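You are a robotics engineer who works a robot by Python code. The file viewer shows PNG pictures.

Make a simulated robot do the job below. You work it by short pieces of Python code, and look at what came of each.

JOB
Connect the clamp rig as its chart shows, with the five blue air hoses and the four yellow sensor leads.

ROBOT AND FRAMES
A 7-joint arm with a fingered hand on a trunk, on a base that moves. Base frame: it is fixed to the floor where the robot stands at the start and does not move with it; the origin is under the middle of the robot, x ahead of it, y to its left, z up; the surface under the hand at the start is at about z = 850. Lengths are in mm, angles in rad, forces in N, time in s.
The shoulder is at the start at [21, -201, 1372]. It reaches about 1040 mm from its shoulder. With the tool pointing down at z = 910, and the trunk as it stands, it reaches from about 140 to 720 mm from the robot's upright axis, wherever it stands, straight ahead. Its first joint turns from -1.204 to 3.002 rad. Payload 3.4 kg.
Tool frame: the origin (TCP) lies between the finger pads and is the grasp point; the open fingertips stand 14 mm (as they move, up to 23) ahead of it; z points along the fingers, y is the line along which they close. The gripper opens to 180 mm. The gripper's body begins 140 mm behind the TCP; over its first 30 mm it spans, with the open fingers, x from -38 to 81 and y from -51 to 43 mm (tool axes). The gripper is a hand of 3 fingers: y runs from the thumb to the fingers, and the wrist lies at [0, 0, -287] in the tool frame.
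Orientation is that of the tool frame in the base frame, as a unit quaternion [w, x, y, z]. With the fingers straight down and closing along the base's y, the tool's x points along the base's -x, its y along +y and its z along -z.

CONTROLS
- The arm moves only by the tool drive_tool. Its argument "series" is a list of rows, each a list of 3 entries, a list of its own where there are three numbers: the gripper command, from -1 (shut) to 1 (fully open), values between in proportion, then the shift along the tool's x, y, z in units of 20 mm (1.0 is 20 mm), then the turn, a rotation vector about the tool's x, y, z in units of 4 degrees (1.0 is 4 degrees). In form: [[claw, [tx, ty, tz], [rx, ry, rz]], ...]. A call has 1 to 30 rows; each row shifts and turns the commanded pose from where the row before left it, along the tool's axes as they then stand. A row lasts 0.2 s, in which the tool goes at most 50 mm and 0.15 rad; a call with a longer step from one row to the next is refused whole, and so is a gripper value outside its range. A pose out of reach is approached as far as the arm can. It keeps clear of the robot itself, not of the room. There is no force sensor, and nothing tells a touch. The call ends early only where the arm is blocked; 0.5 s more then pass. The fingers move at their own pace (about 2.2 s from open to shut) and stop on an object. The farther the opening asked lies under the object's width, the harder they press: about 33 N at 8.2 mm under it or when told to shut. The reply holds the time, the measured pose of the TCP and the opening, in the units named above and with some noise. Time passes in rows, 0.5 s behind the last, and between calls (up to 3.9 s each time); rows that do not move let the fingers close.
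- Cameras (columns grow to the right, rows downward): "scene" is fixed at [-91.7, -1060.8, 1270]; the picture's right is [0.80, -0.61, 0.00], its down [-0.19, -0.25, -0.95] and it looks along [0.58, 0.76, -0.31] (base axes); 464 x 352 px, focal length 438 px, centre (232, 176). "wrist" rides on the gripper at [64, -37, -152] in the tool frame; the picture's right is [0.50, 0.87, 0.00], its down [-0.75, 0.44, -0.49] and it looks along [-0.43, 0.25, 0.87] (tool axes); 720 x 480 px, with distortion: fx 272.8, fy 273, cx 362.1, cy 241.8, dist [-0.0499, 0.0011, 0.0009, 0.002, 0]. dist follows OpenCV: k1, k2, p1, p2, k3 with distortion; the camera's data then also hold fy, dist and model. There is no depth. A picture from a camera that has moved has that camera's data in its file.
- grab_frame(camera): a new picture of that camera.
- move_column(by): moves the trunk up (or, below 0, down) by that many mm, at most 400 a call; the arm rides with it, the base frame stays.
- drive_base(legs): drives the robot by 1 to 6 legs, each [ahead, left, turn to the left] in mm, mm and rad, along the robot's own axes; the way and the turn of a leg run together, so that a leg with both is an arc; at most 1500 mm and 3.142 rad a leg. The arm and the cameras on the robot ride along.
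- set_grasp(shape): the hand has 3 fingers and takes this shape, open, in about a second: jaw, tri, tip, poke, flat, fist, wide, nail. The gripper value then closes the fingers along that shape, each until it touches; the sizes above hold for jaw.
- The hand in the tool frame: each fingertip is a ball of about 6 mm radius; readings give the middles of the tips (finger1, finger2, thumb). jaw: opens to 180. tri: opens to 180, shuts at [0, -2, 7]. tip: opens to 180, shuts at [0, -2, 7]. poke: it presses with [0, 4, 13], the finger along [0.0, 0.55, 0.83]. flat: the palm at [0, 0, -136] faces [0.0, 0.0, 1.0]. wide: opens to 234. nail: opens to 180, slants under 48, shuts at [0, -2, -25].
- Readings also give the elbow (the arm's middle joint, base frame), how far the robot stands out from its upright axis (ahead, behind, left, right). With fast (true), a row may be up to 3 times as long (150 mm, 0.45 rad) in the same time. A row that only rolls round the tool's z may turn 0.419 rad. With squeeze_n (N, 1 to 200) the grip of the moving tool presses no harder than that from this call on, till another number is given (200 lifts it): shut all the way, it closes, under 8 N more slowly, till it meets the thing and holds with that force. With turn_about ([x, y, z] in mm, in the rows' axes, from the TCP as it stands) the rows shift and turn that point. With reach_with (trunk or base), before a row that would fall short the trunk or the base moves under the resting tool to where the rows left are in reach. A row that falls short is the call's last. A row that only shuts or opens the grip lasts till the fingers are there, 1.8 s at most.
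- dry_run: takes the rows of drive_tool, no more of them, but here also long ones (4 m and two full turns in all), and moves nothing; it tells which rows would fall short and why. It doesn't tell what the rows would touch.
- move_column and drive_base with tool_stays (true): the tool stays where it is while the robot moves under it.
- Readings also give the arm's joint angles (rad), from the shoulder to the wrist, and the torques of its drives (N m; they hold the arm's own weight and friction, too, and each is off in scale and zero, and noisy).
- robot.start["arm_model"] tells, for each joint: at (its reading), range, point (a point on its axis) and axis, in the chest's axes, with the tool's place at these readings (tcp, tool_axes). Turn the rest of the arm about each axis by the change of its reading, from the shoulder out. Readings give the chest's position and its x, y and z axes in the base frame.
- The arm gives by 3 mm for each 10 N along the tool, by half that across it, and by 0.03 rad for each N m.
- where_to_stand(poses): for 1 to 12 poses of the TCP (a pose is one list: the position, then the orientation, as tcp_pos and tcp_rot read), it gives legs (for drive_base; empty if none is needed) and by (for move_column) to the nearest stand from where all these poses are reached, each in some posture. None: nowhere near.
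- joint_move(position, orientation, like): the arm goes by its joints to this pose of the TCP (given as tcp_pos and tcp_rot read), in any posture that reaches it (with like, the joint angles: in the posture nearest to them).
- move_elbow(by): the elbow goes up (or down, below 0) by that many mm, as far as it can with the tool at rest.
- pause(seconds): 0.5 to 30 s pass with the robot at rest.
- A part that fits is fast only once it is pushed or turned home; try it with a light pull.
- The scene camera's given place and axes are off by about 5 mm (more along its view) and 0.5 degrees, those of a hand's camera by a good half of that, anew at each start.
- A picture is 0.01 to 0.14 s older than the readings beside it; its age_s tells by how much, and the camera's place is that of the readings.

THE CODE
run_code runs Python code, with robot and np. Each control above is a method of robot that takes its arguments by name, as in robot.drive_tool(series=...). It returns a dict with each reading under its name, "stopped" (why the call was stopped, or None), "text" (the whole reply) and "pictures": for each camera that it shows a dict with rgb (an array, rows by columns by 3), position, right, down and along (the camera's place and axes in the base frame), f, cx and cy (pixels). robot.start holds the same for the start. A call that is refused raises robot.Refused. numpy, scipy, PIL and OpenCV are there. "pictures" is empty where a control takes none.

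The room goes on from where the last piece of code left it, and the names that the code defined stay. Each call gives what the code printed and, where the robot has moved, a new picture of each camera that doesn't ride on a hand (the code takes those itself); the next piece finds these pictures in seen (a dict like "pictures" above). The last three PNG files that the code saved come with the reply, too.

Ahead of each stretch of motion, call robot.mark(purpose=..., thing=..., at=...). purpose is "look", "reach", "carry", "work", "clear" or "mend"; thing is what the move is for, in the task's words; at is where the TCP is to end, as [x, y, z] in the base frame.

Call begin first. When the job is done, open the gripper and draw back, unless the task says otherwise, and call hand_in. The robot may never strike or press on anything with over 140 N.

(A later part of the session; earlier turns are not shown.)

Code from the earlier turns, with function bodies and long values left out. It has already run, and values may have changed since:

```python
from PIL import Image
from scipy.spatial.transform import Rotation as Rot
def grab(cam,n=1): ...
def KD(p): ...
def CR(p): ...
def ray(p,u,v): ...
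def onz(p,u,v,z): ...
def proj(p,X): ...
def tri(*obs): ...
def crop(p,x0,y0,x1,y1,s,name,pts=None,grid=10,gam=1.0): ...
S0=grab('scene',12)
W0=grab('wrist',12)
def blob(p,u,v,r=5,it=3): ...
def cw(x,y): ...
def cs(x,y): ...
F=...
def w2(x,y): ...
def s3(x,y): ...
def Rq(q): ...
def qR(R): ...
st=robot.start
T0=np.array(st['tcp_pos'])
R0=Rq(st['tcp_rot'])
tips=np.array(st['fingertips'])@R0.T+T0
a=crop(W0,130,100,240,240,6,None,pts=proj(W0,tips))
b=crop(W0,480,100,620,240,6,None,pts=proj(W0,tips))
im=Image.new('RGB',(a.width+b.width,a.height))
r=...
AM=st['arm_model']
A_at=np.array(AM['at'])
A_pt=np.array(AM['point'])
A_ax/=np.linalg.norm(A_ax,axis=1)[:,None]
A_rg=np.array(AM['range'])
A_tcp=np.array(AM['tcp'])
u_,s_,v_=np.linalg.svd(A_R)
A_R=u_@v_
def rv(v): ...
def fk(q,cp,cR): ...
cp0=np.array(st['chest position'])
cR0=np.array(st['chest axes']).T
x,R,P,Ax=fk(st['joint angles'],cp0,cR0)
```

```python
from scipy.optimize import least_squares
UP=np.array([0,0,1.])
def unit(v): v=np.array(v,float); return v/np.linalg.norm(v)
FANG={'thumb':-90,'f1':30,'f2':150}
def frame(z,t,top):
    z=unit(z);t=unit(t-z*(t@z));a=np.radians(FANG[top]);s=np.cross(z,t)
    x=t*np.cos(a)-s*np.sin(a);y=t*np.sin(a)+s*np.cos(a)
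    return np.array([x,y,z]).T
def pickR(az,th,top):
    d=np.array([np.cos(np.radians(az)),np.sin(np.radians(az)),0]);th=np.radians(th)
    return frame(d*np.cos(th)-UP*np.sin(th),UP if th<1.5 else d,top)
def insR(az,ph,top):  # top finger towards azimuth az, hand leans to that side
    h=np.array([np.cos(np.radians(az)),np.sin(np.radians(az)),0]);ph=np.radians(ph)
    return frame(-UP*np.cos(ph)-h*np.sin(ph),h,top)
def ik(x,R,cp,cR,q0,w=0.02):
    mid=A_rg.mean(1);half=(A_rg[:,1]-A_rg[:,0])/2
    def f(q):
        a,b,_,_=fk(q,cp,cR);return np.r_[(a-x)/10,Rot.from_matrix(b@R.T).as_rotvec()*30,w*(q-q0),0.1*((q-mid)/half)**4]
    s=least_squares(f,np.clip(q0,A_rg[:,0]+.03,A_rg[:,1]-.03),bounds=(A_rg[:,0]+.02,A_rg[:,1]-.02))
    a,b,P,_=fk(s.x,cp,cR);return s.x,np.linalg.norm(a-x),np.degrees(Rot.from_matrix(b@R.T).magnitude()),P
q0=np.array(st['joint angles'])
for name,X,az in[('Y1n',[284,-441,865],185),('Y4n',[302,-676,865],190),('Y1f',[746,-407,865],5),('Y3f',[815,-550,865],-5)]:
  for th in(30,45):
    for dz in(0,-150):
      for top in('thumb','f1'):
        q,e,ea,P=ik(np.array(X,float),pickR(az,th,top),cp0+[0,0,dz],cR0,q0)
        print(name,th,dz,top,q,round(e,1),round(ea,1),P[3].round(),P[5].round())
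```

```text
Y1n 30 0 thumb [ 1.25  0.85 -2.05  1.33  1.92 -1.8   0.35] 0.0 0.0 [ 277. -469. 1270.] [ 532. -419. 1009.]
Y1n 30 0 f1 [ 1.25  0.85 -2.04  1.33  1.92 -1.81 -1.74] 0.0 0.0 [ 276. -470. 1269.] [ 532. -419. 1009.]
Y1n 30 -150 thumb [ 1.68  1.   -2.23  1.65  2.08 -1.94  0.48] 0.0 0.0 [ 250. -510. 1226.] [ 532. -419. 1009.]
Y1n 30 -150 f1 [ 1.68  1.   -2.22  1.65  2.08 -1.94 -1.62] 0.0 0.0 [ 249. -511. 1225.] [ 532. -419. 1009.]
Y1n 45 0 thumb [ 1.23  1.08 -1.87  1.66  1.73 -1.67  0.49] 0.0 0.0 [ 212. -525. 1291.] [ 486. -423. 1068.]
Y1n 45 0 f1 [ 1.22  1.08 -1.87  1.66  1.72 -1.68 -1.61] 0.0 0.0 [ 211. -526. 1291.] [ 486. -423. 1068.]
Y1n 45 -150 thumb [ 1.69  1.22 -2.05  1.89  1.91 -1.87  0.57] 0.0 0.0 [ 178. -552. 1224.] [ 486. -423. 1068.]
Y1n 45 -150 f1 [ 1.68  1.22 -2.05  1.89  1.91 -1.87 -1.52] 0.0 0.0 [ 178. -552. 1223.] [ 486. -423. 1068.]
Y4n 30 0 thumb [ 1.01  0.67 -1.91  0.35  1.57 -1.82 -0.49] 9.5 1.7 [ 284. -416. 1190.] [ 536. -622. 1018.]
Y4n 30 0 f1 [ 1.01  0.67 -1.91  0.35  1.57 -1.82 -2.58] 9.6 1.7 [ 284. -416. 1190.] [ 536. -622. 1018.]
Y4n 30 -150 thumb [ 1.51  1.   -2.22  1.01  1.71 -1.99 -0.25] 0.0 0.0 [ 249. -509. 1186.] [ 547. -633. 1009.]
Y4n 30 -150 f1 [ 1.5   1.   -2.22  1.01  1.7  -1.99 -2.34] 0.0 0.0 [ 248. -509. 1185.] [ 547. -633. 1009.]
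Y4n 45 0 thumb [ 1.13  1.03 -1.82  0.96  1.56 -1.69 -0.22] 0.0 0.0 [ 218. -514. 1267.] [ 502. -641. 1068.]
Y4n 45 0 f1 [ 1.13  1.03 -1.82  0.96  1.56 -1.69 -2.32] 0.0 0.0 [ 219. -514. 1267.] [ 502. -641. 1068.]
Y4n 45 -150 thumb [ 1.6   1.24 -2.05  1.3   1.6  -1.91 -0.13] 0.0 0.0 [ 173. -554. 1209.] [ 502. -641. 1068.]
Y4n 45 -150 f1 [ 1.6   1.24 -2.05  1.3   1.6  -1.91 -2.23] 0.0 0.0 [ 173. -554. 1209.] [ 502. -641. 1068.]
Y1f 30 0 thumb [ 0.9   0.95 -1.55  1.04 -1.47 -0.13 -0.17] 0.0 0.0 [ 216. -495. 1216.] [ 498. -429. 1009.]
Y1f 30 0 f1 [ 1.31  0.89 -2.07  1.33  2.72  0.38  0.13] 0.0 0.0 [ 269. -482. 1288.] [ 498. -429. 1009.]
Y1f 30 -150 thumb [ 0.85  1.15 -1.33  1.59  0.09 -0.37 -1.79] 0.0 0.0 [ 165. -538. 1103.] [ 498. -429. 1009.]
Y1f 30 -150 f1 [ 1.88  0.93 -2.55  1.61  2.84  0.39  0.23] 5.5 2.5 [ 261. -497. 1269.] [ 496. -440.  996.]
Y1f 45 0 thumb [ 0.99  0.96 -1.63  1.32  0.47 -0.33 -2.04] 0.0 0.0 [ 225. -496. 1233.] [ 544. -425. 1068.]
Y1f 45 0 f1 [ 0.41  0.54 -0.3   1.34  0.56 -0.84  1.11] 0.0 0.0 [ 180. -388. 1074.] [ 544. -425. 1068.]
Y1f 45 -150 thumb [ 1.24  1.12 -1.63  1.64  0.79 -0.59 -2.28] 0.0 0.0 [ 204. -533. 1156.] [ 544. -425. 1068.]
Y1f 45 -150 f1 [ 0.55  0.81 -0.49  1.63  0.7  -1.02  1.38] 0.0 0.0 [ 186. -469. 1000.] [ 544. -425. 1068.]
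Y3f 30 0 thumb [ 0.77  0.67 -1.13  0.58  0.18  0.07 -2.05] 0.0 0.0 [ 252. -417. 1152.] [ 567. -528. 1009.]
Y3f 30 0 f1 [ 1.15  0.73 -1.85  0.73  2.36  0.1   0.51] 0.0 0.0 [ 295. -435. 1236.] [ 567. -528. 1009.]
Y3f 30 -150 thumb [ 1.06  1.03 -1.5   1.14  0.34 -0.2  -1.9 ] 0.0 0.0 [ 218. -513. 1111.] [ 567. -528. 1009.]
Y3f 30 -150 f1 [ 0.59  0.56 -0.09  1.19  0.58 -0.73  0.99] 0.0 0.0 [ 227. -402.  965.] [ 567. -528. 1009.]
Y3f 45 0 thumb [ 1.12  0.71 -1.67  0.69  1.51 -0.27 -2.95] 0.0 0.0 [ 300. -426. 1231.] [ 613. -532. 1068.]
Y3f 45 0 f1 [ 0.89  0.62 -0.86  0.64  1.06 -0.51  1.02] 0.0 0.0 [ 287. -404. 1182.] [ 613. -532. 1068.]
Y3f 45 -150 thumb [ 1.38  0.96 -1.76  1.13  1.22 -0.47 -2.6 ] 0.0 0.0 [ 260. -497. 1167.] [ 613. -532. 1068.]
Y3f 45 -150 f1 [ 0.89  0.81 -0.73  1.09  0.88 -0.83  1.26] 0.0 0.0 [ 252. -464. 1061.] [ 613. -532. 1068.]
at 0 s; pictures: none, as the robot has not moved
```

```python
from scipy.spatial.transform import Slerp
from scipy.interpolate import CubicSpline, PchipInterpolator
class C: pass
G=C(); G.x=np.array([323.,-470.,1170.]); G.R=np.diag([-1.,1,-1]); G.o=180.; G.last=st; G.log=[]
def gv(o): return float(np.clip(o/90-1,-1,1))
def rows_from(poses,x=None,R=None):
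    x=G.x if x is None else x;R=G.R if R is None else R;rows=[]
    for (x1,R1,o) in poses:
        rows.append([gv(o),[float(t) for t in R.T@(x1-x)/20],[float(t) for t in np.degrees(Rot.from_matrix(R.T@R1).as_rotvec())/4]]);x,R=x1,R1
    return rows
def path(wps,v=40,w=0.125,o=None,ease=True,x=None,R=None,nmin=1):
    """smooth path through waypoints [(x,R),...]; o: opening (number, or list per waypoint)"""
    x=G.x if x is None else x;R=G.R if R is None else R
    X=[np.array(x,float)]+[np.array(a[0],float) for a in wps];Rs=[R]+[a[1] for a in wps]
    d=[max(np.linalg.norm(X[i+1]-X[i])/v,Rot.from_matrix(Rs[i].T@Rs[i+1]).magnitude()/w,1e-3) for i in range(len(wps))]
    s=np.r_[0,np.cumsum(d)]
    cx=PchipInterpolator(s,np.array(X)) if len(X)>2 else (lambda t:X[0]+(X[1]-X[0])*t/s[-1])
    sl=Slerp(s,Rot.from_matrix(np.array(Rs)))
    if o is None:o=G.o
    n=max(int(np.ceil(s[-1]))+(1 if ease and s[-1]>1.5 else 0),nmin)
    while True:
        wt=np.ones(n)
        if ease and n>2: wt[0]=wt[-1]=.5
        t=np.clip(np.cumsum(wt)/wt.sum()*s[-1],0,s[-1])
        oo=[o]*n if np.isscalar(o) else np.interp(t,s,[G.o]+list(o))
        P=[(np.array(cx(a)),sl(a).as_matrix(),b) for a,b in zip(t,oo)]
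        rr=rows_from(P,x,R)
        if max(np.linalg.norm(r[1]) for r in rr)*20<49 and max(np.linalg.norm(r[2]) for r in rr)*4<8.4: return P
        n+=1
def dry(P):
    r=robot.dry_run(series=rows_from(P)[:30]);return r['text']
def show(r):
    x=np.array(r['tcp_pos']);R=Rq(r['tcp_rot'])
    print('t',r['time_s'],'stop',r['stopped'],'tcp',x,'err',x-G.x,'rot err',np.degrees(Rot.from_matrix(R@G.R.T).as_rotvec()),'open',r['opening'])
    print('  tips',r['fingertips'],'q',r['joint angles'])
def go(P,quiet=False,**kw):
    r=None
    for i in range(0,len(P),30):
        Q=P[i:i+30]
        r=robot.drive_tool(series=rows_from(Q),**kw)
        G.x,G.R,G.o=Q[-1];G.last=r;G.log.append((G.x.copy(),G.R.copy(),G.o,{k:v for k,v in r.items() if k!='pictures'}))
        if r['stopped']: print('STOPPED',r['text']);break
    if not quiet: show(r)
    return r
VIEWS=[]
def look(n=4):
    p=grab('wrist',n);p['cmd']=(G.x.copy(),G.R.copy());p['meas']=(np.array(G.last['tcp_pos']),Rq(G.last['tcp_rot']));p['tips']=np.array(G.last['fingertips']);VIEWS.append(p);return p
W0['cmd']=(G.x.copy(),G.R.copy());W0['meas']=(T0,R0);W0['tips']=np.array(st['fingertips']);VIEWS.append(W0)
a=onz(W0,*cw(401,35),862);b=onz(W0,*cw(345,150),862);print(a,b,np.degrees(np.arctan2(*(a-b)[1::-1])))
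Rg=pickR(182,32,'thumb');Xg=np.array([290,-439,866.])
pre=Xg-Rg[:,2]*60+UP*40
P=path([(pre,Rg)],o=40);print(len(P),dry(P),pre+Rg@np.array([0,-96,7]))
```

```text
[ 260.96 -440.24  862.  ] [ 298.75 -436.73  862.  ] -174.70434558648287
16 every row is in reach
fingertips at the last pose, as now bent (base frame): [[357.0, -354.0, 893.0], [363.0, -520.0, 894.0], [284.0, -440.0, 1016.0]] [ 284.08 -439.21 1015.5 ]
at 0 s; pictures: scene
```

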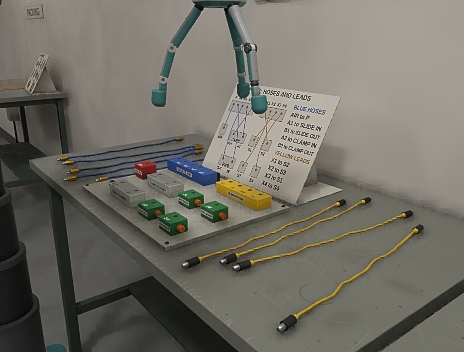

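```python
robot.mark(purpose='reach',thing='yellow sensor lead (first), near plug',at=Xg.tolist())
go(P[:8]);V1=look()
go(P[8:]);V2=look()
crop(V1,0,0,720,480,2,'a.png',grid=50);crop(V2,0,0,720,480,2,'b.png',grid=50)
```

```text
t 3.0 stop None tcp [ 332.3 -453.4 1055.9] err [0.37 0.21 2.  ] rot err [-0.08 -0.08  0.34] open 39.4
  tips [[22.8, 12.1, 6.9], [-23.8, 13.5, 7.4], [-0.5, -26.4, 6.9]] q [1.351, 1.318, -1.459, 2.112, 1.656, -2.021, -0.026]
t 5.1 stop None tcp [ 340.3 -437.6  938.3] err [-0.55 -0.38  0.5 ] rot err [-0.05  0.06  0.25] open 39.6
  tips [[22.8, 12.1, 6.9], [-23.8, 13.5, 7.4], [-0.5, -26.4, 6.9]] q [1.419, 0.862, -2.026, 1.342, 2.007, -1.923, 0.407]
at 5 s; pictures: scene, a.png, b.png
```

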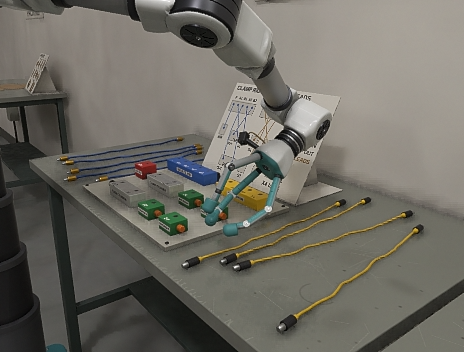

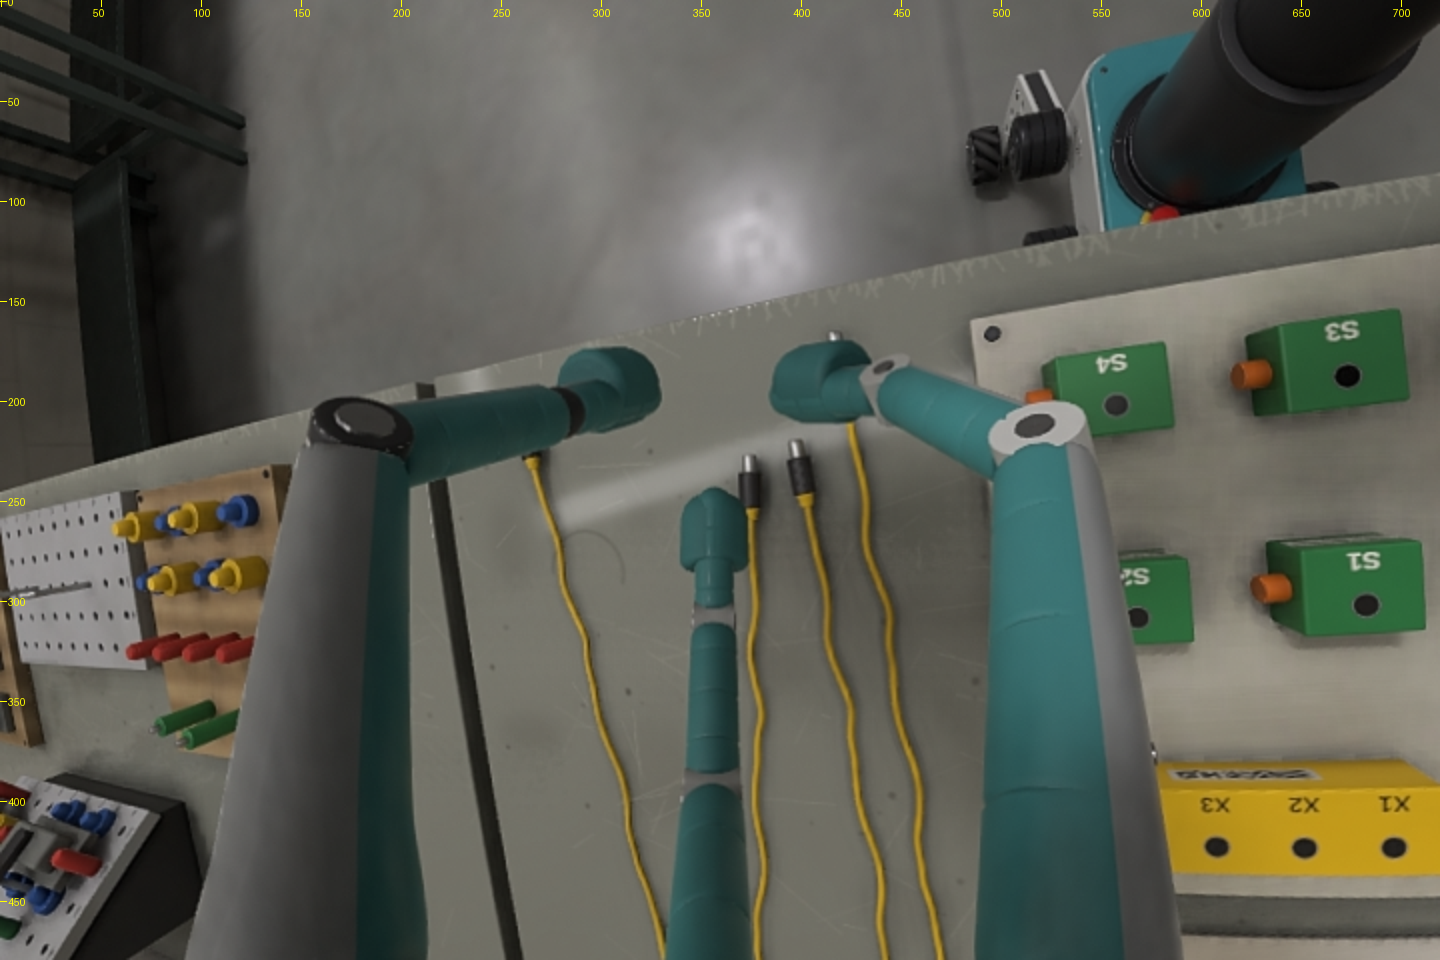

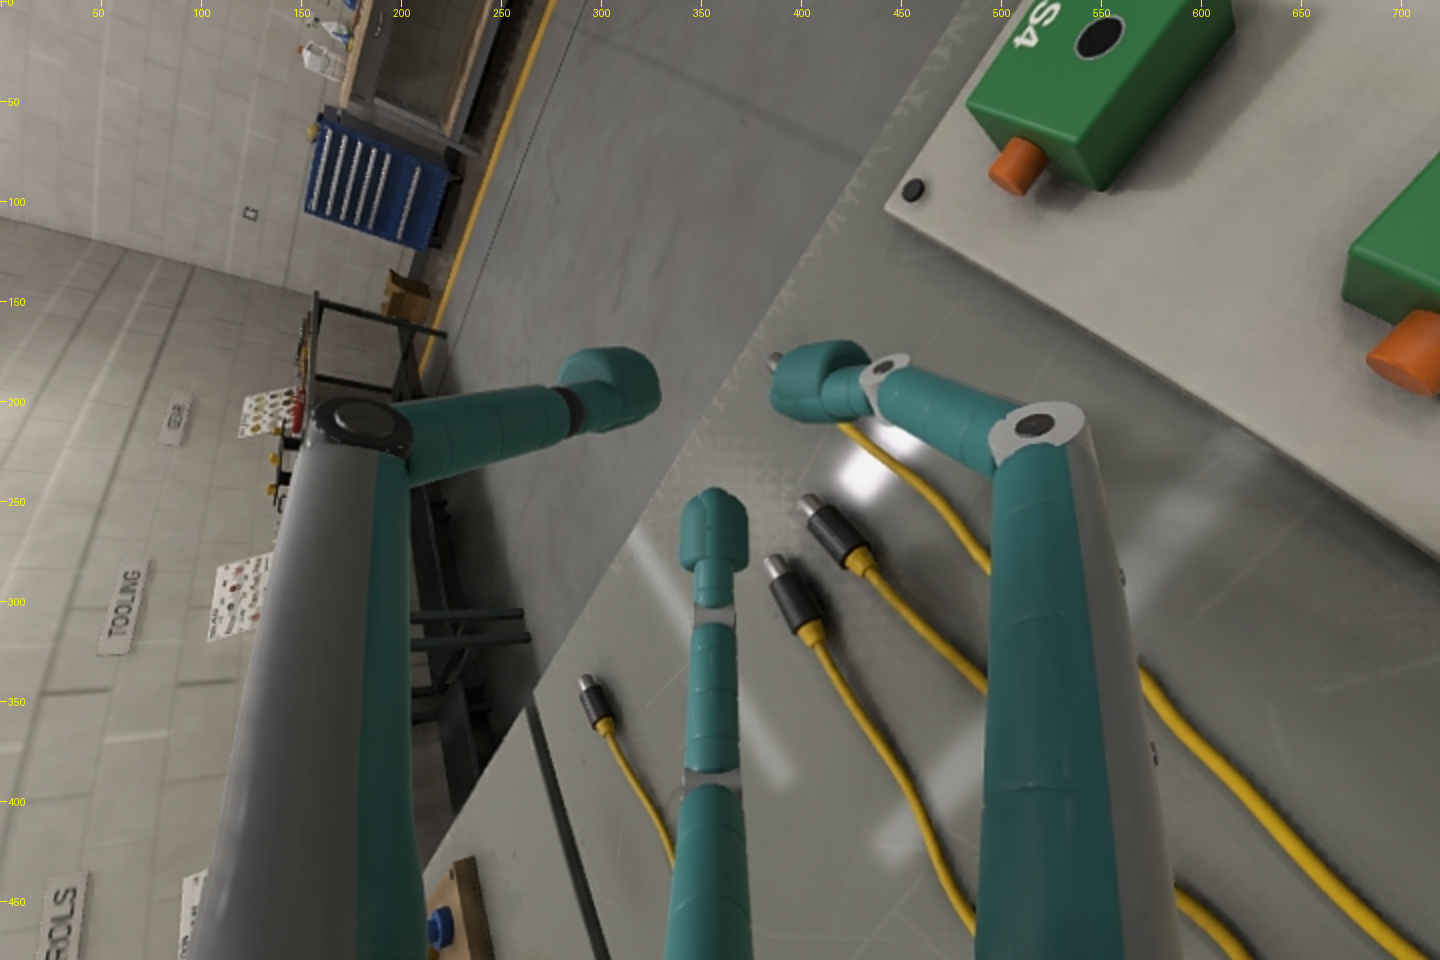

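```python
def montage(ims,name,cols=None):
    cols=cols or len(ims);w=max(i.width for i in ims);h=max(i.height for i in ims);rows=-(-len(ims)//cols)
    m=Image.new('RGB',(w*cols,h*rows))
    for k,i in enumerate(ims): m.paste(i,((k%cols)*w,(k//cols)*h))
    m.save(name)
S1=grab('scene',12)
montage([crop(V2,520,0,580,45,10,None),crop(V1,645,165,705,210,10,None),crop(V2,370,230,450,290,8,None),crop(V2,365,270,445,330,8,None)],'a.png',2)
crop(S1,170,100,340,280,7,'b.png')
montage([crop(V1,360,210,420,270,11,None),crop(V2,270,325,330,385,11,None),crop(W0,320,110,410,170,7,None),crop(V2,370,160,430,220,11,None)],'c.png',2)
```

```text
at 5 s; pictures: a.png, b.png, c.png
```

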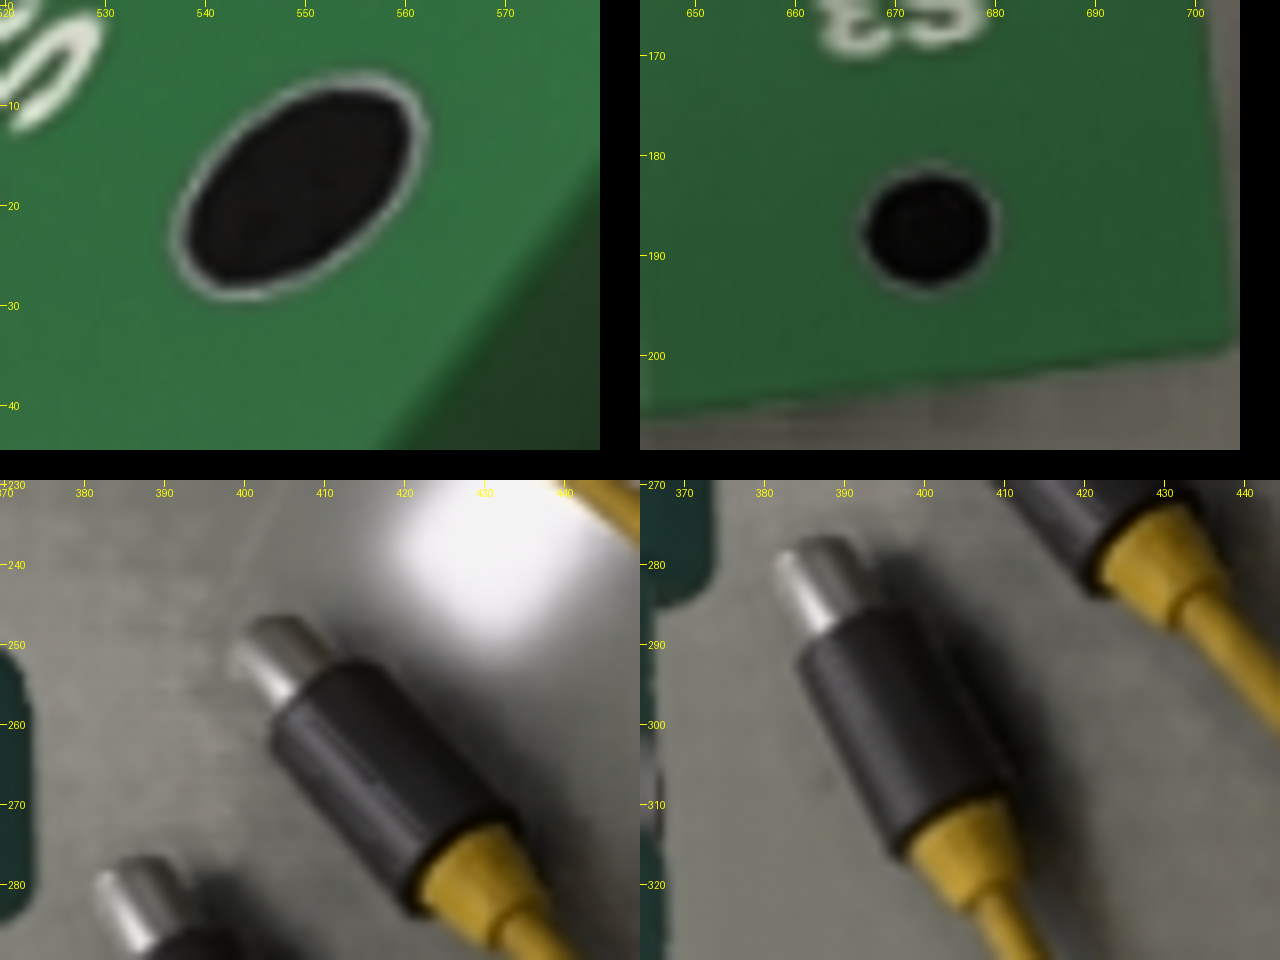

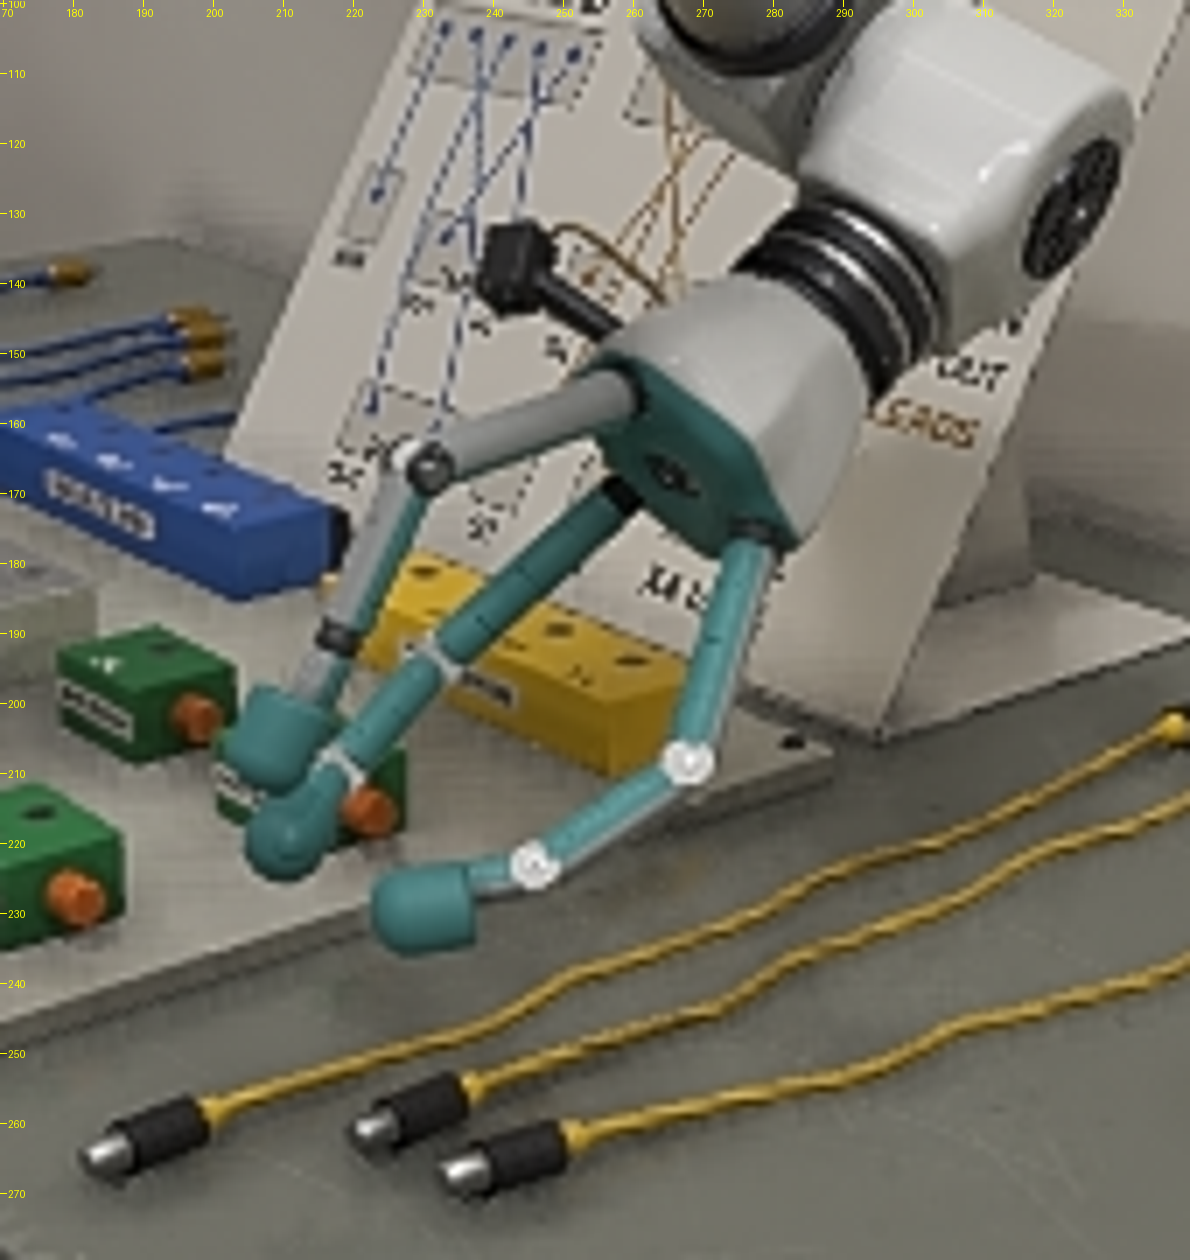

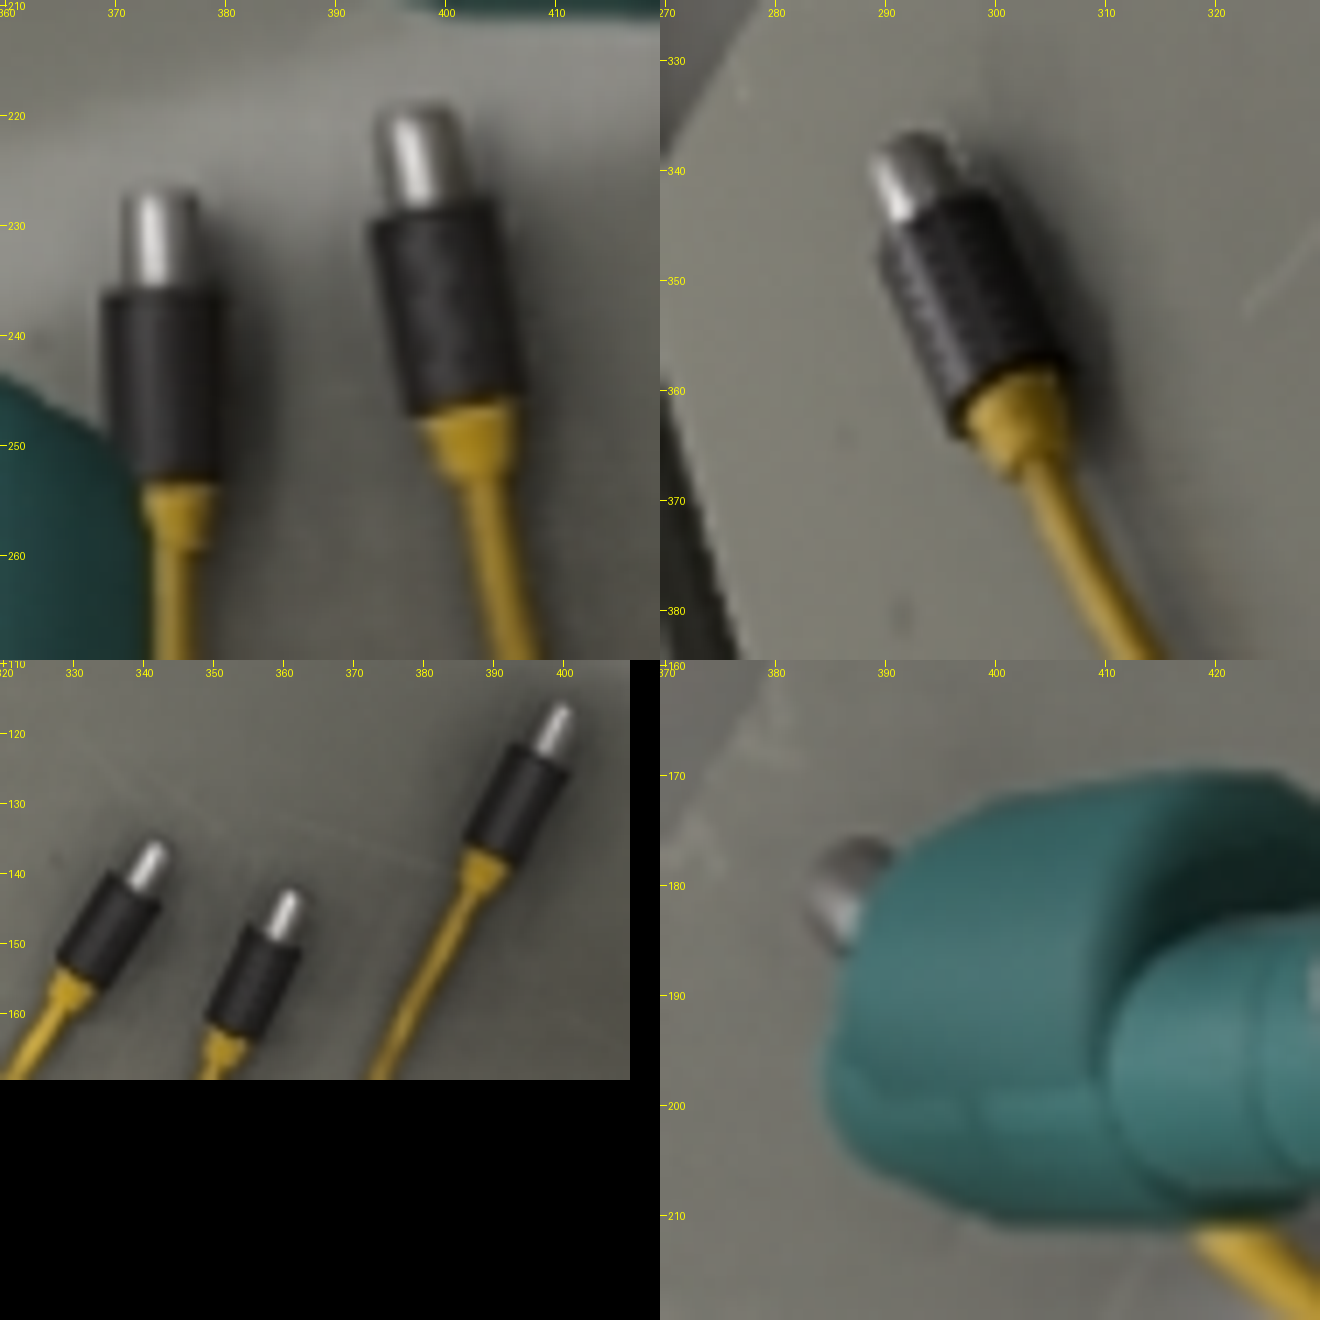

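```python
# nominal wrist camera in the tool frame
for p in (W0,V1,V2):
    for k in('cmd','meas'):
        x,R=p[k];print(k,(p['position']-x)@R,np.degrees(Rot.from_matrix((R.T@CR(p))@(R0.T@CR(W0)).T).as_rotvec()))
OBS=[] # (view,name,u,v,sigma)
def addb(p,name,u,v,r,s=.25):
    u,v=blob(p,u,v,r);OBS.append((p,name,u,v,s));return u,v
for k,(a,b) in F.items():
    addb(W0,k,*cw(*a),4,.3 if k!='B2' else .5)
    if k!='B2':addb(S0,k,*cs(*b),3,.3)
for k,a,r in[('S4',(1115,405),9),('S3',(1347,376),10),('S1',(1366,605),10),('X3',(1216,847),9),('X2',(1304,848),9),('X1',(1394,847),9),('scr1',(992,333),6)]: print(k,addb(V1,k,*w2(*a),r))
OBS.append((V1,'S2',568.3,308.5,.5))
OBS.append((V2,'S4',549.35,18.2,.3));addb(V2,'scr1',*w2(913,189),8,.4)
# plug rear-face centres (r) and front-face centres (f)
for p,n,u,v in[(V1,'Y2f_',398.9,228.8),(V1,'Y2r_',402.0,246.8),(V1,'Y3f_',374.2,236.2),(V1,'Y3r_',375.3,253.6),
 (V2,'Y2f_',410.6,257.6),(V2,'Y2r_',428.0,278.2),(V2,'Y3f_',391.0,290.6),(V2,'Y3r_',403.5,313.5),
 (W0,'Y2f_',358.5,149.5),(W0,'Y2r_',352.6,162.8),(W0,'Y3f_',338.6,142.5),(W0,'Y3r_',331.3,154.6),(V2,'Y4f_',295.0,345.6),(V2,'Y4r_',301.4,360.8),(W0,'Y4f_',246.8,46.8),(W0,'Y4r_',243.6,65.0)]:
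    OBS.append((p,n,u,v,.6))
CAM0=(np.array([64,-37,-152.]),R0.T@CR(W0))
def toolpose(p):
    # tool pose implied by the reported camera pose
    R=CR(p)@CAM0[1].T;return np.array(p['position'])-R@CAM0[0],R
def BA(OBS,verbose=True,extra=None,sp=.8,sr=.15):
    views=[];names=[]
    for o in OBS:
        if not any(o[0] is v for v in views): views.append(o[0])
        if o[1] not in names:names.append(o[1])
    wv=[v for v in views if 'dist' in v]
    X0=[]
    for n in names:
        ob=[(o[0],o[2],o[3]) for o in OBS if o[1]==n]
        X0.append(tri(*ob)[0] if len(ob)>1 else onz(*ob[0],905))
    def cams(z):
        out=[]
        for v in views:
            q=dict(v)
            if 'dist' in v:
                i=[k for k,w in enumerate(wv) if w is v][0];e=z[12+6*i:18+6*i]
                x,R=toolpose(v);x=x+e[:3];R=rv(np.radians(e[3:]))@R
                pos=x+R@(CAM0[0]+z[:3]);M=R@rv(np.radians(z[3:6]))@CAM0[1];q['tool']=(x,R)
            else:
                pos=v['position']+z[6:9];M=rv(np.radians(z[9:12]))@CR(v)
            q['position']=pos;q['right'],q['down'],q['along']=M.T;out.append(q)
        return out
    n0=12+6*len(wv)
    idx=[[k for k,o in enumerate(OBS) if o[0] is v] for v in views]
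    pi=[[names.index(OBS[k][1]) for k in I] for I in idx];uv=[np.array([OBS[k][2:4] for k in I]) for I in idx];sg=[np.array([OBS[k][4] for k in I]) for I in idx]
    def f(z):
        cs_=cams(z);X=z[n0:].reshape(-1,3);res=[]
        for c,a,b,s in zip(cs_,pi,uv,sg): res.append(((proj(c,X[a])-b)/s[:,None]).ravel())
        res+=[z[:3]/2,z[3:6]/.3,z[6:9]/5,z[9:12]/.5,(z[12:n0].reshape(-1,6)/np.array([sp]*3+[sr]*3)).ravel()]
        if extra: res.append(extra(dict(zip(names,X)),z))
        return np.concatenate(res)
    s=least_squares(f,np.r_[np.zeros(n0),np.ravel(X0)],loss='soft_l1',f_scale=2)
    z=s.x;X=dict(zip(names,z[n0:].reshape(-1,3)));cs_=cams(z)
    cov=np.sqrt(np.diag(np.linalg.pinv(s.jac.T@s.jac)))
    if verbose:
        print('cost',s.cost,'n',len(OBS));print('wrist',z[:6],cov[:6],'scene',z[6:12]);print(z[12:n0].reshape(-1,6))
        for i,n in enumerate(names):print(n,X[n],cov[n0+3*i:n0+3*i+3])
        for c,a,b,I in zip(cs_,pi,uv,idx):
            e=proj(c,z[n0:].reshape(-1,3)[a])-b
            for k,ee in zip(I,e):
                if np.hypot(*ee)>2.5*OBS[k][4]:print('res',[j for j,v in enumerate(views) if v is OBS[k][0]],OBS[k][1],ee)
    return z,X,views,cs_
z,PT,views,cams=BA(OBS)
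```

```text
cmd [  64.2  -39.3 -152.7] [0. 0. 0.]
meas [  64.9  -38.5 -154.6] [0. 0. 0.]
cmd [  65.56  -37.99 -153.71] [ 0.12 -0.4  -0.07]
meas [  64.72  -37.3  -152.02] [ 0.05 -0.14  0.17]
cmd [  63.57  -38.72 -152.41] [ 0.15 -0.15 -0.02]
meas [  63.35  -38.06 -152.85] [0.08 0.09 0.07]
S4 (np.float64(557.8538019421195), np.float64(202.2842643668184))
S3 (np.float64(673.3656106787952), np.float64(187.5710300863112))
S1 (np.float64(682.6854832835465), np.float64(302.16193125456414))
X3 (np.float64(607.9887874508662), np.float64(423.0140922740232))
X2 (np.float64(651.8780770964895), np.float64(423.58863113488627))
X1 (np.float64(696.6061610287302), np.float64(423.3789574602979))
scr1 (np.float64(495.77370742317595), np.float64(166.50643225096854))
cost 6.329773001637588 n 53
wrist [-2.32  1.59  0.41 -0.28 -0.02  0.03] [1.57 1.6  1.76 0.21 0.18 0.23] scene [-3.12 -4.4  -0.02 -0.02  0.12  0.37]
[[ 0.22  0.56 -0.42  0.01 -0.02  0.01]
 [-0.33 -0.04  0.46  0.06  0.02 -0.05]
 [ 0.18 -0.4  -0.04 -0.02  0.    0.01]]
S4 [ 330.02 -294.93  896.59] [1.42 1.93 2.4 ]
S3 [ 328.5  -195.99  897.33] [1.63 2.5  2.7 ]
S2 [ 439.63 -293.18  896.26] [1.56 2.19 2.75]
S1 [ 437.64 -194.6   897.81] [1.66 2.76 2.92]
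X4 [ 564.   -301.54  896.67] [2.36 2.69 3.3 ]
X3 [ 563.43 -261.65  896.95] [2.21 2.68 3.2 ]
X2 [ 562.88 -221.71  896.73] [2.29 2.98 3.29]
X1 [ 561.56 -182.65  897.74] [2.37 3.32 3.4 ]
SI [ 326.87 -106.39  901.75] [1.93 3.45 3.11]
CI [ 436.39 -104.75  901.79] [2.08 3.77 3.25]
CO [435.26 -24.45 901.35] [2.36 4.79 3.63]
B2 [ 375.02 -344.   1162.06] [1.81 1.16 1.19]
scr1 [ 279.88 -344.55  867.6 ] [1.44 1.69 2.39]
scr2 [ 605.08 -340.87  870.48] [2.58 2.63 3.54]
Y2f_ [ 338.81 -465.59  862.42] [1.42 1.51 2.62]
Y2r_ [ 362.85 -464.21  862.42] [1.4  1.53 2.64]
Y3f_ [ 345.47 -499.99  863.29] [1.43 1.5  2.61]
Y3r_ [ 368.8  -501.51  863.65] [1.43 1.55 2.64]
Y4f_ [ 292.81 -674.97  863.33] [1.74 1.86 2.91]
Y4r_ [ 316.4  -670.92  864.2 ] [1.73 1.85 2.89]
at 5 s; pictures: none, as the robot has not moved
```

```python
crop(V2,270,160,470,320,7,'a.png')
montage([crop(V2,145,185,225,245,8,None),crop(V2,480,185,560,245,8,None),crop(V2,320,360,400,420,8,None),crop(W0,85,175,165,235,8,None)],'b.png',2)
S1c=dict(S1);sc=[c for c in cams if 'dist' not in c][0]
for k in('position','right','down','along'):S1c[k]=sc[k]
SC={k:sc[k] for k in('position','right','down','along')}
c2=[c for c,v in zip(cams,views) if v is V2][0];x,R=c2['tool']
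tp=V2['tips']@R.T+x
S0c=dict(S0);S0c.update(SC);c0=[c for c,v in zip(cams,views) if v is W0][0];tp0=W0['tips']@c0['tool'][1].T+c0['tool'][0]
montage([crop(S1c,195,150,285,245,8,None,pts=proj(S1c,tp)),crop(S0c,145,65,275,120,6,None,pts=proj(S0c,tp0))],'c.png',2)
```

```text
at 5 s; pictures: a.png, b.png, c.png
```

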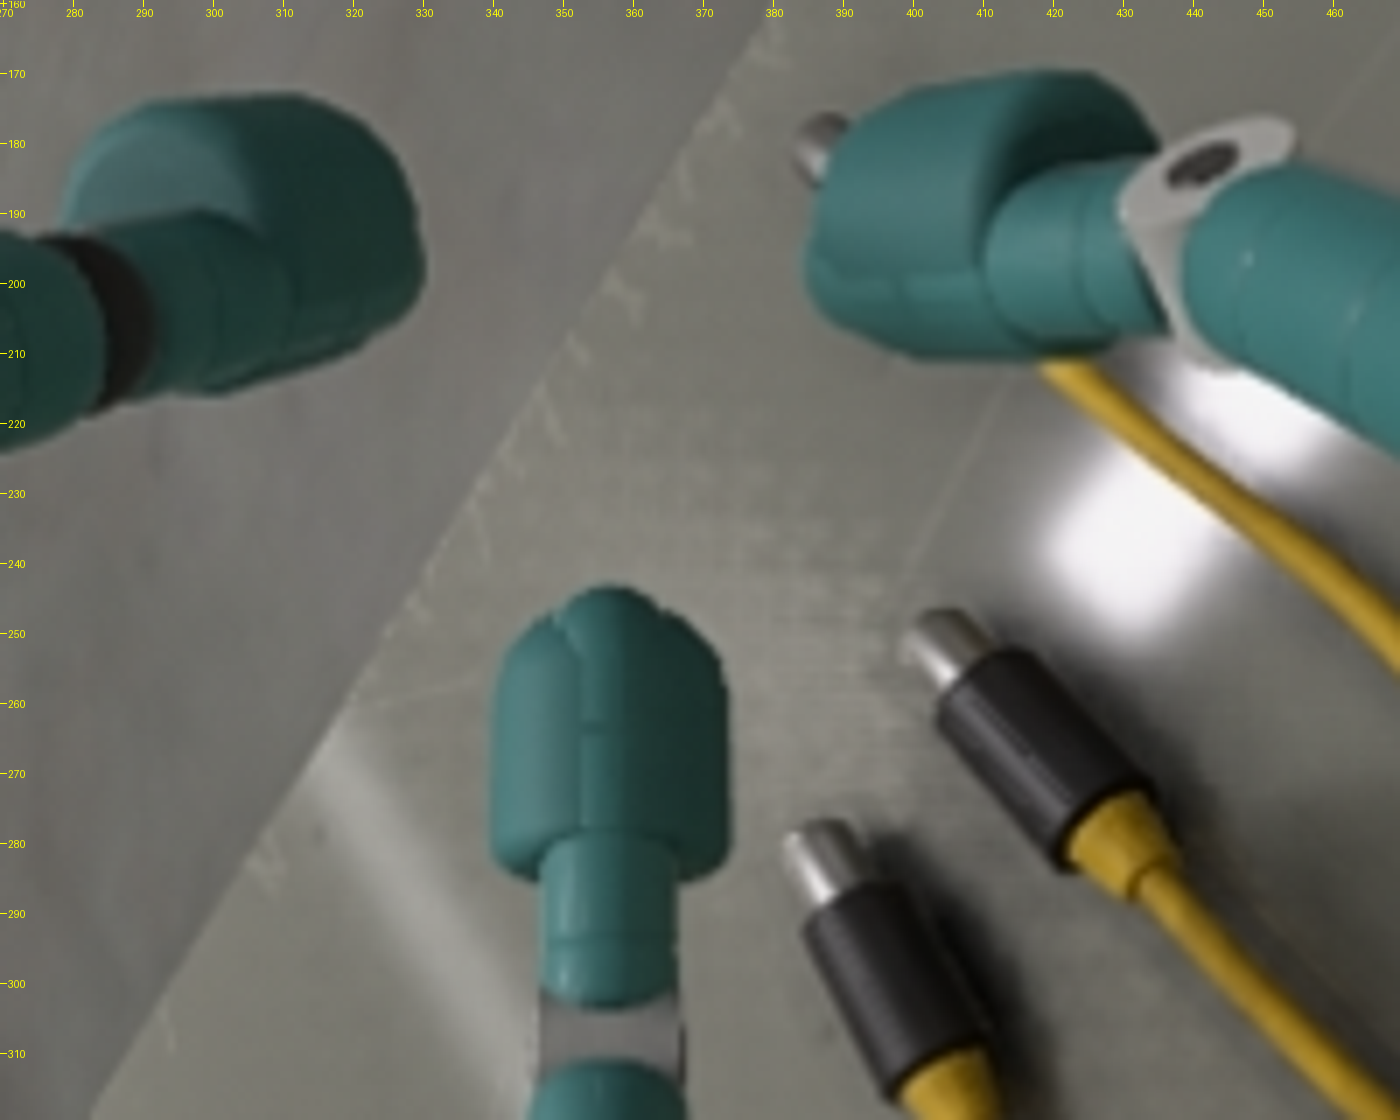

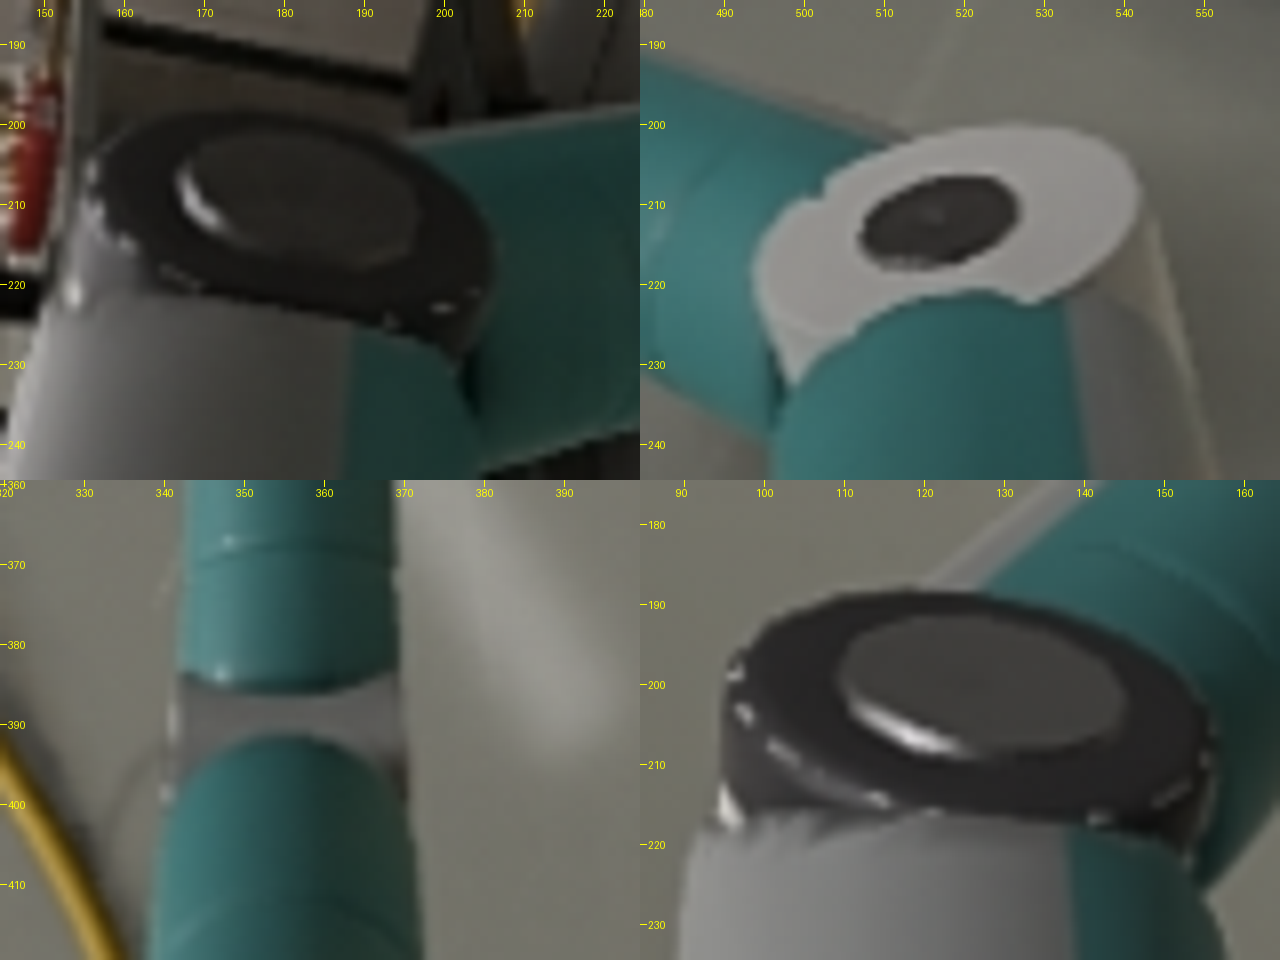

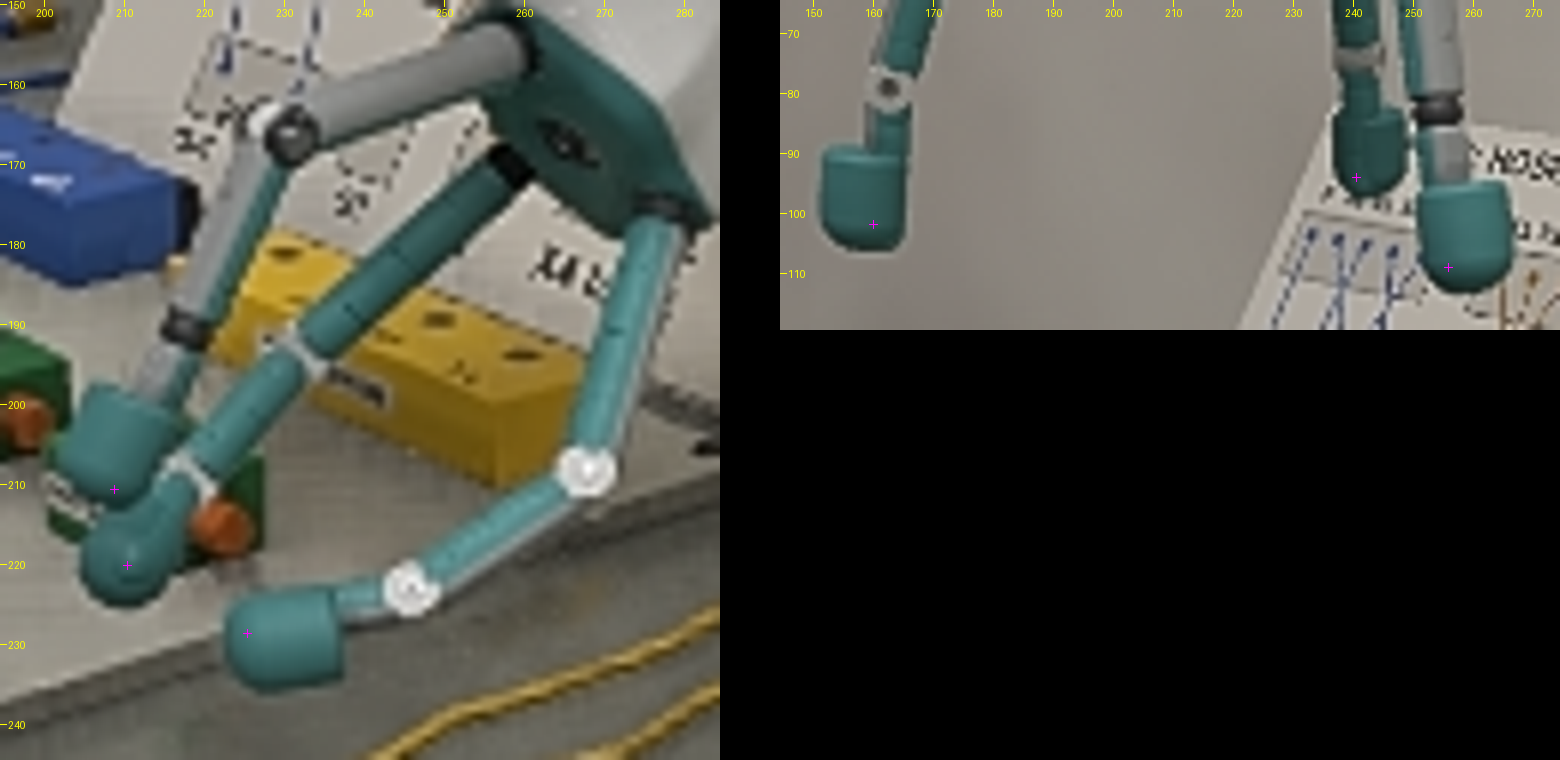

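```python
def camtool(z):
    M=rv(np.radians(z[3:6]))@CAM0[1];q={k:W0[k] for k in('f','fy','cx','cy','dist')};q['position']=CAM0[0]+z[:3];q['right'],q['down'],q['along']=M.T;return q
def fd(k): a=np.radians(FANG[k]);return np.array([np.cos(a),np.sin(a),0])
def tipc(k,r): return fd(k)*r+[0,0,7]
def ballpx(c,X,rad=6):
    d=X-c['position'];n=unit(d);a=unit(np.cross(n,[0,0,1.]));b=np.cross(n,a);t=np.linspace(0,2*np.pi,180)
    return proj(c,X+rad*(np.outer(np.cos(t),a)+np.outer(np.sin(t),b)))
def onplane(c,u,v,n,off):
    d=ray(c,u,v);o=c['position'];return o+d*(off-o@n)/(d@n)
def extra(X,z):
    c=camtool(z);r=[]
    for rr,f2top,f2u,thr,f1l in[(26,243.4,356.6,330.2,384.3),(96,317.7,357.3,219.3,494.3)]:
        b=ballpx(c,tipc('f2',rr));r+=[(b[:,1].min()-f2top)/.7,(b[:,0].mean()-f2u)/.4]
        r+=[(ballpx(c,tipc('thumb',rr))[:,0].max()-thr)/.8,(ballpx(c,tipc('f1',rr))[:,0].min()-f1l)/.8]
    r+=[(proj(c,tipc('thumb',26))[0,1]-197.7)/1.5,(proj(c,tipc('f1',26))[0,1]-197.7)/1.5]
    n=np.cross(fd('f2'),[0,0,1.])
    for u,v in[(356.8,307),(355.6,389)]:
        P=onplane(c,u,v,fd('f2'),45);r.append((P@n)/.3)
    s=[X[k][2] for k in('S1','S2','S3','S4','X1','X2','X3','X4')];r+=list((np.array(s)-np.mean(s))/.3)
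    s=[X[k][2] for k in X if k[0]=='Y' and k[-1]=='_'];r+=list((np.array(s)-np.mean(s))/.3)
    return np.array(r)
OBS=[o for o in OBS if o[1]!='B2']
z,PT,views,cams=BA(OBS,extra=extra);print(extra(PT,z))
CT=camtool(z);ZC=z[:6].copy()
n1=np.cross(fd('f1'),[0,0,1.]);n1*=np.sign(n1@CT['position'])
for nm,u,v,w in[('mid40',516.8,212.3,8),('dist40',441,183.2,7),('mid180',574.3,202,8),('dist180',535,143.5,7)]:
    P=onplane(CT,u,v,n1,w);print(nm,P@fd('f1'),P[2])
sc=[c for c in cams if 'dist' not in c][0];SC={k:sc[k] for k in('position','right','down','along')};S1c.update(SC);S0c.update(SC)
c2=[c for c,v in zip(cams,views) if v is V2][0];x,R=c2['tool'];print(x-G.x,np.degrees(Rot.from_matrix(R@G.R.T).as_rotvec()))
n2=R@np.cross(fd('f2'),[0,0,1.]);n2*=np.sign(n2@(SC['position']-x))
for u,v in[(267.8,208),(245.7,222.8),(277.5,175)]:
    P=(onplane(S1c,u,v,n2,x@n2+7)-x)@R;print(P@fd('f2'),P[2])
```

```text
cost 10.491805690487606 n 52
wrist [-0.76  3.05  1.62 -0.32 -0.09 -0.24] [0.63 0.61 0.52 0.15 0.16 0.15] scene [-3.18 -5.44  1.3  -0.21  0.1   0.61]
[[ 0.43  0.41 -0.44 -0.02 -0.05 -0.04]
 [-0.35 -0.27  0.42  0.03  0.01 -0.05]
 [ 0.   -0.01 -0.02  0.01  0.02  0.03]]
S4 [ 328.68 -292.46  894.19] [0.82 0.88 1.33]
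S3 [ 326.74 -192.66  894.24] [1.   1.27 1.38]
S2 [ 438.54 -290.36  894.17] [0.94 1.06 1.38]
S1 [ 436.68 -190.43  894.26] [1.03 1.39 1.39]
X4 [ 563.64 -297.99  894.22] [1.39 1.43 1.39]
X3 [ 563.07 -257.82  894.23] [1.31 1.37 1.39]
X2 [ 562.25 -217.78  894.2 ] [1.34 1.53 1.39]
X1 [ 561.47 -177.82  894.24] [1.39 1.7  1.39]
SI [ 324.9  -102.43  898.38] [1.31 2.41 2.07]
CI [ 435.11 -100.08  898.33] [1.58 2.64 2.16]
CO [433.88 -18.77 897.43] [1.83 3.54 2.5 ]
scr1 [ 278.6  -342.42  864.98] [0.88 0.78 1.35]
scr2 [ 605.08 -337.34  868.02] [1.88 1.64 2.  ]
Y2f_ [ 338.41 -463.54  859.93] [0.86 0.84 1.37]
Y2r_ [ 362.53 -462.06  859.93] [0.81 0.83 1.37]
Y3f_ [ 345.08 -498.25  859.98] [0.86 0.89 1.37]
Y3r_ [ 368.48 -499.83  860.01] [0.85 0.91 1.37]
Y4f_ [ 292.94 -673.99  859.93] [1.25 1.42 1.38]
Y4r_ [ 316.54 -670.29  859.99] [1.21 1.42 1.38]
[-0.21  1.2  -0.64 -0.59  0.47  0.66  0.09 -0.14 -0.08 -0.01  0.35  0.37  0.14 -0.15  0.06 -0.1   0.08 -0.07  0.03 -0.   -0.11 -0.1   0.07  0.15 -0.11  0.1 ]
mid40 63.26933176654142 -73.47993740321053
dist40 51.37455592107514 -23.148201823956782
mid180 76.1903005968947 -80.77424006601751
dist180 92.54876990267215 -31.271480224169224
[-0.67 -0.84  2.01] [-0.06  0.16  0.17]
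62.2029116186808 -71.89802978442077
50.16806478748219 -21.995925179259615
31.59183040589402 -139.4260856676882
at 5 s; pictures: none, as the robot has not moved
```

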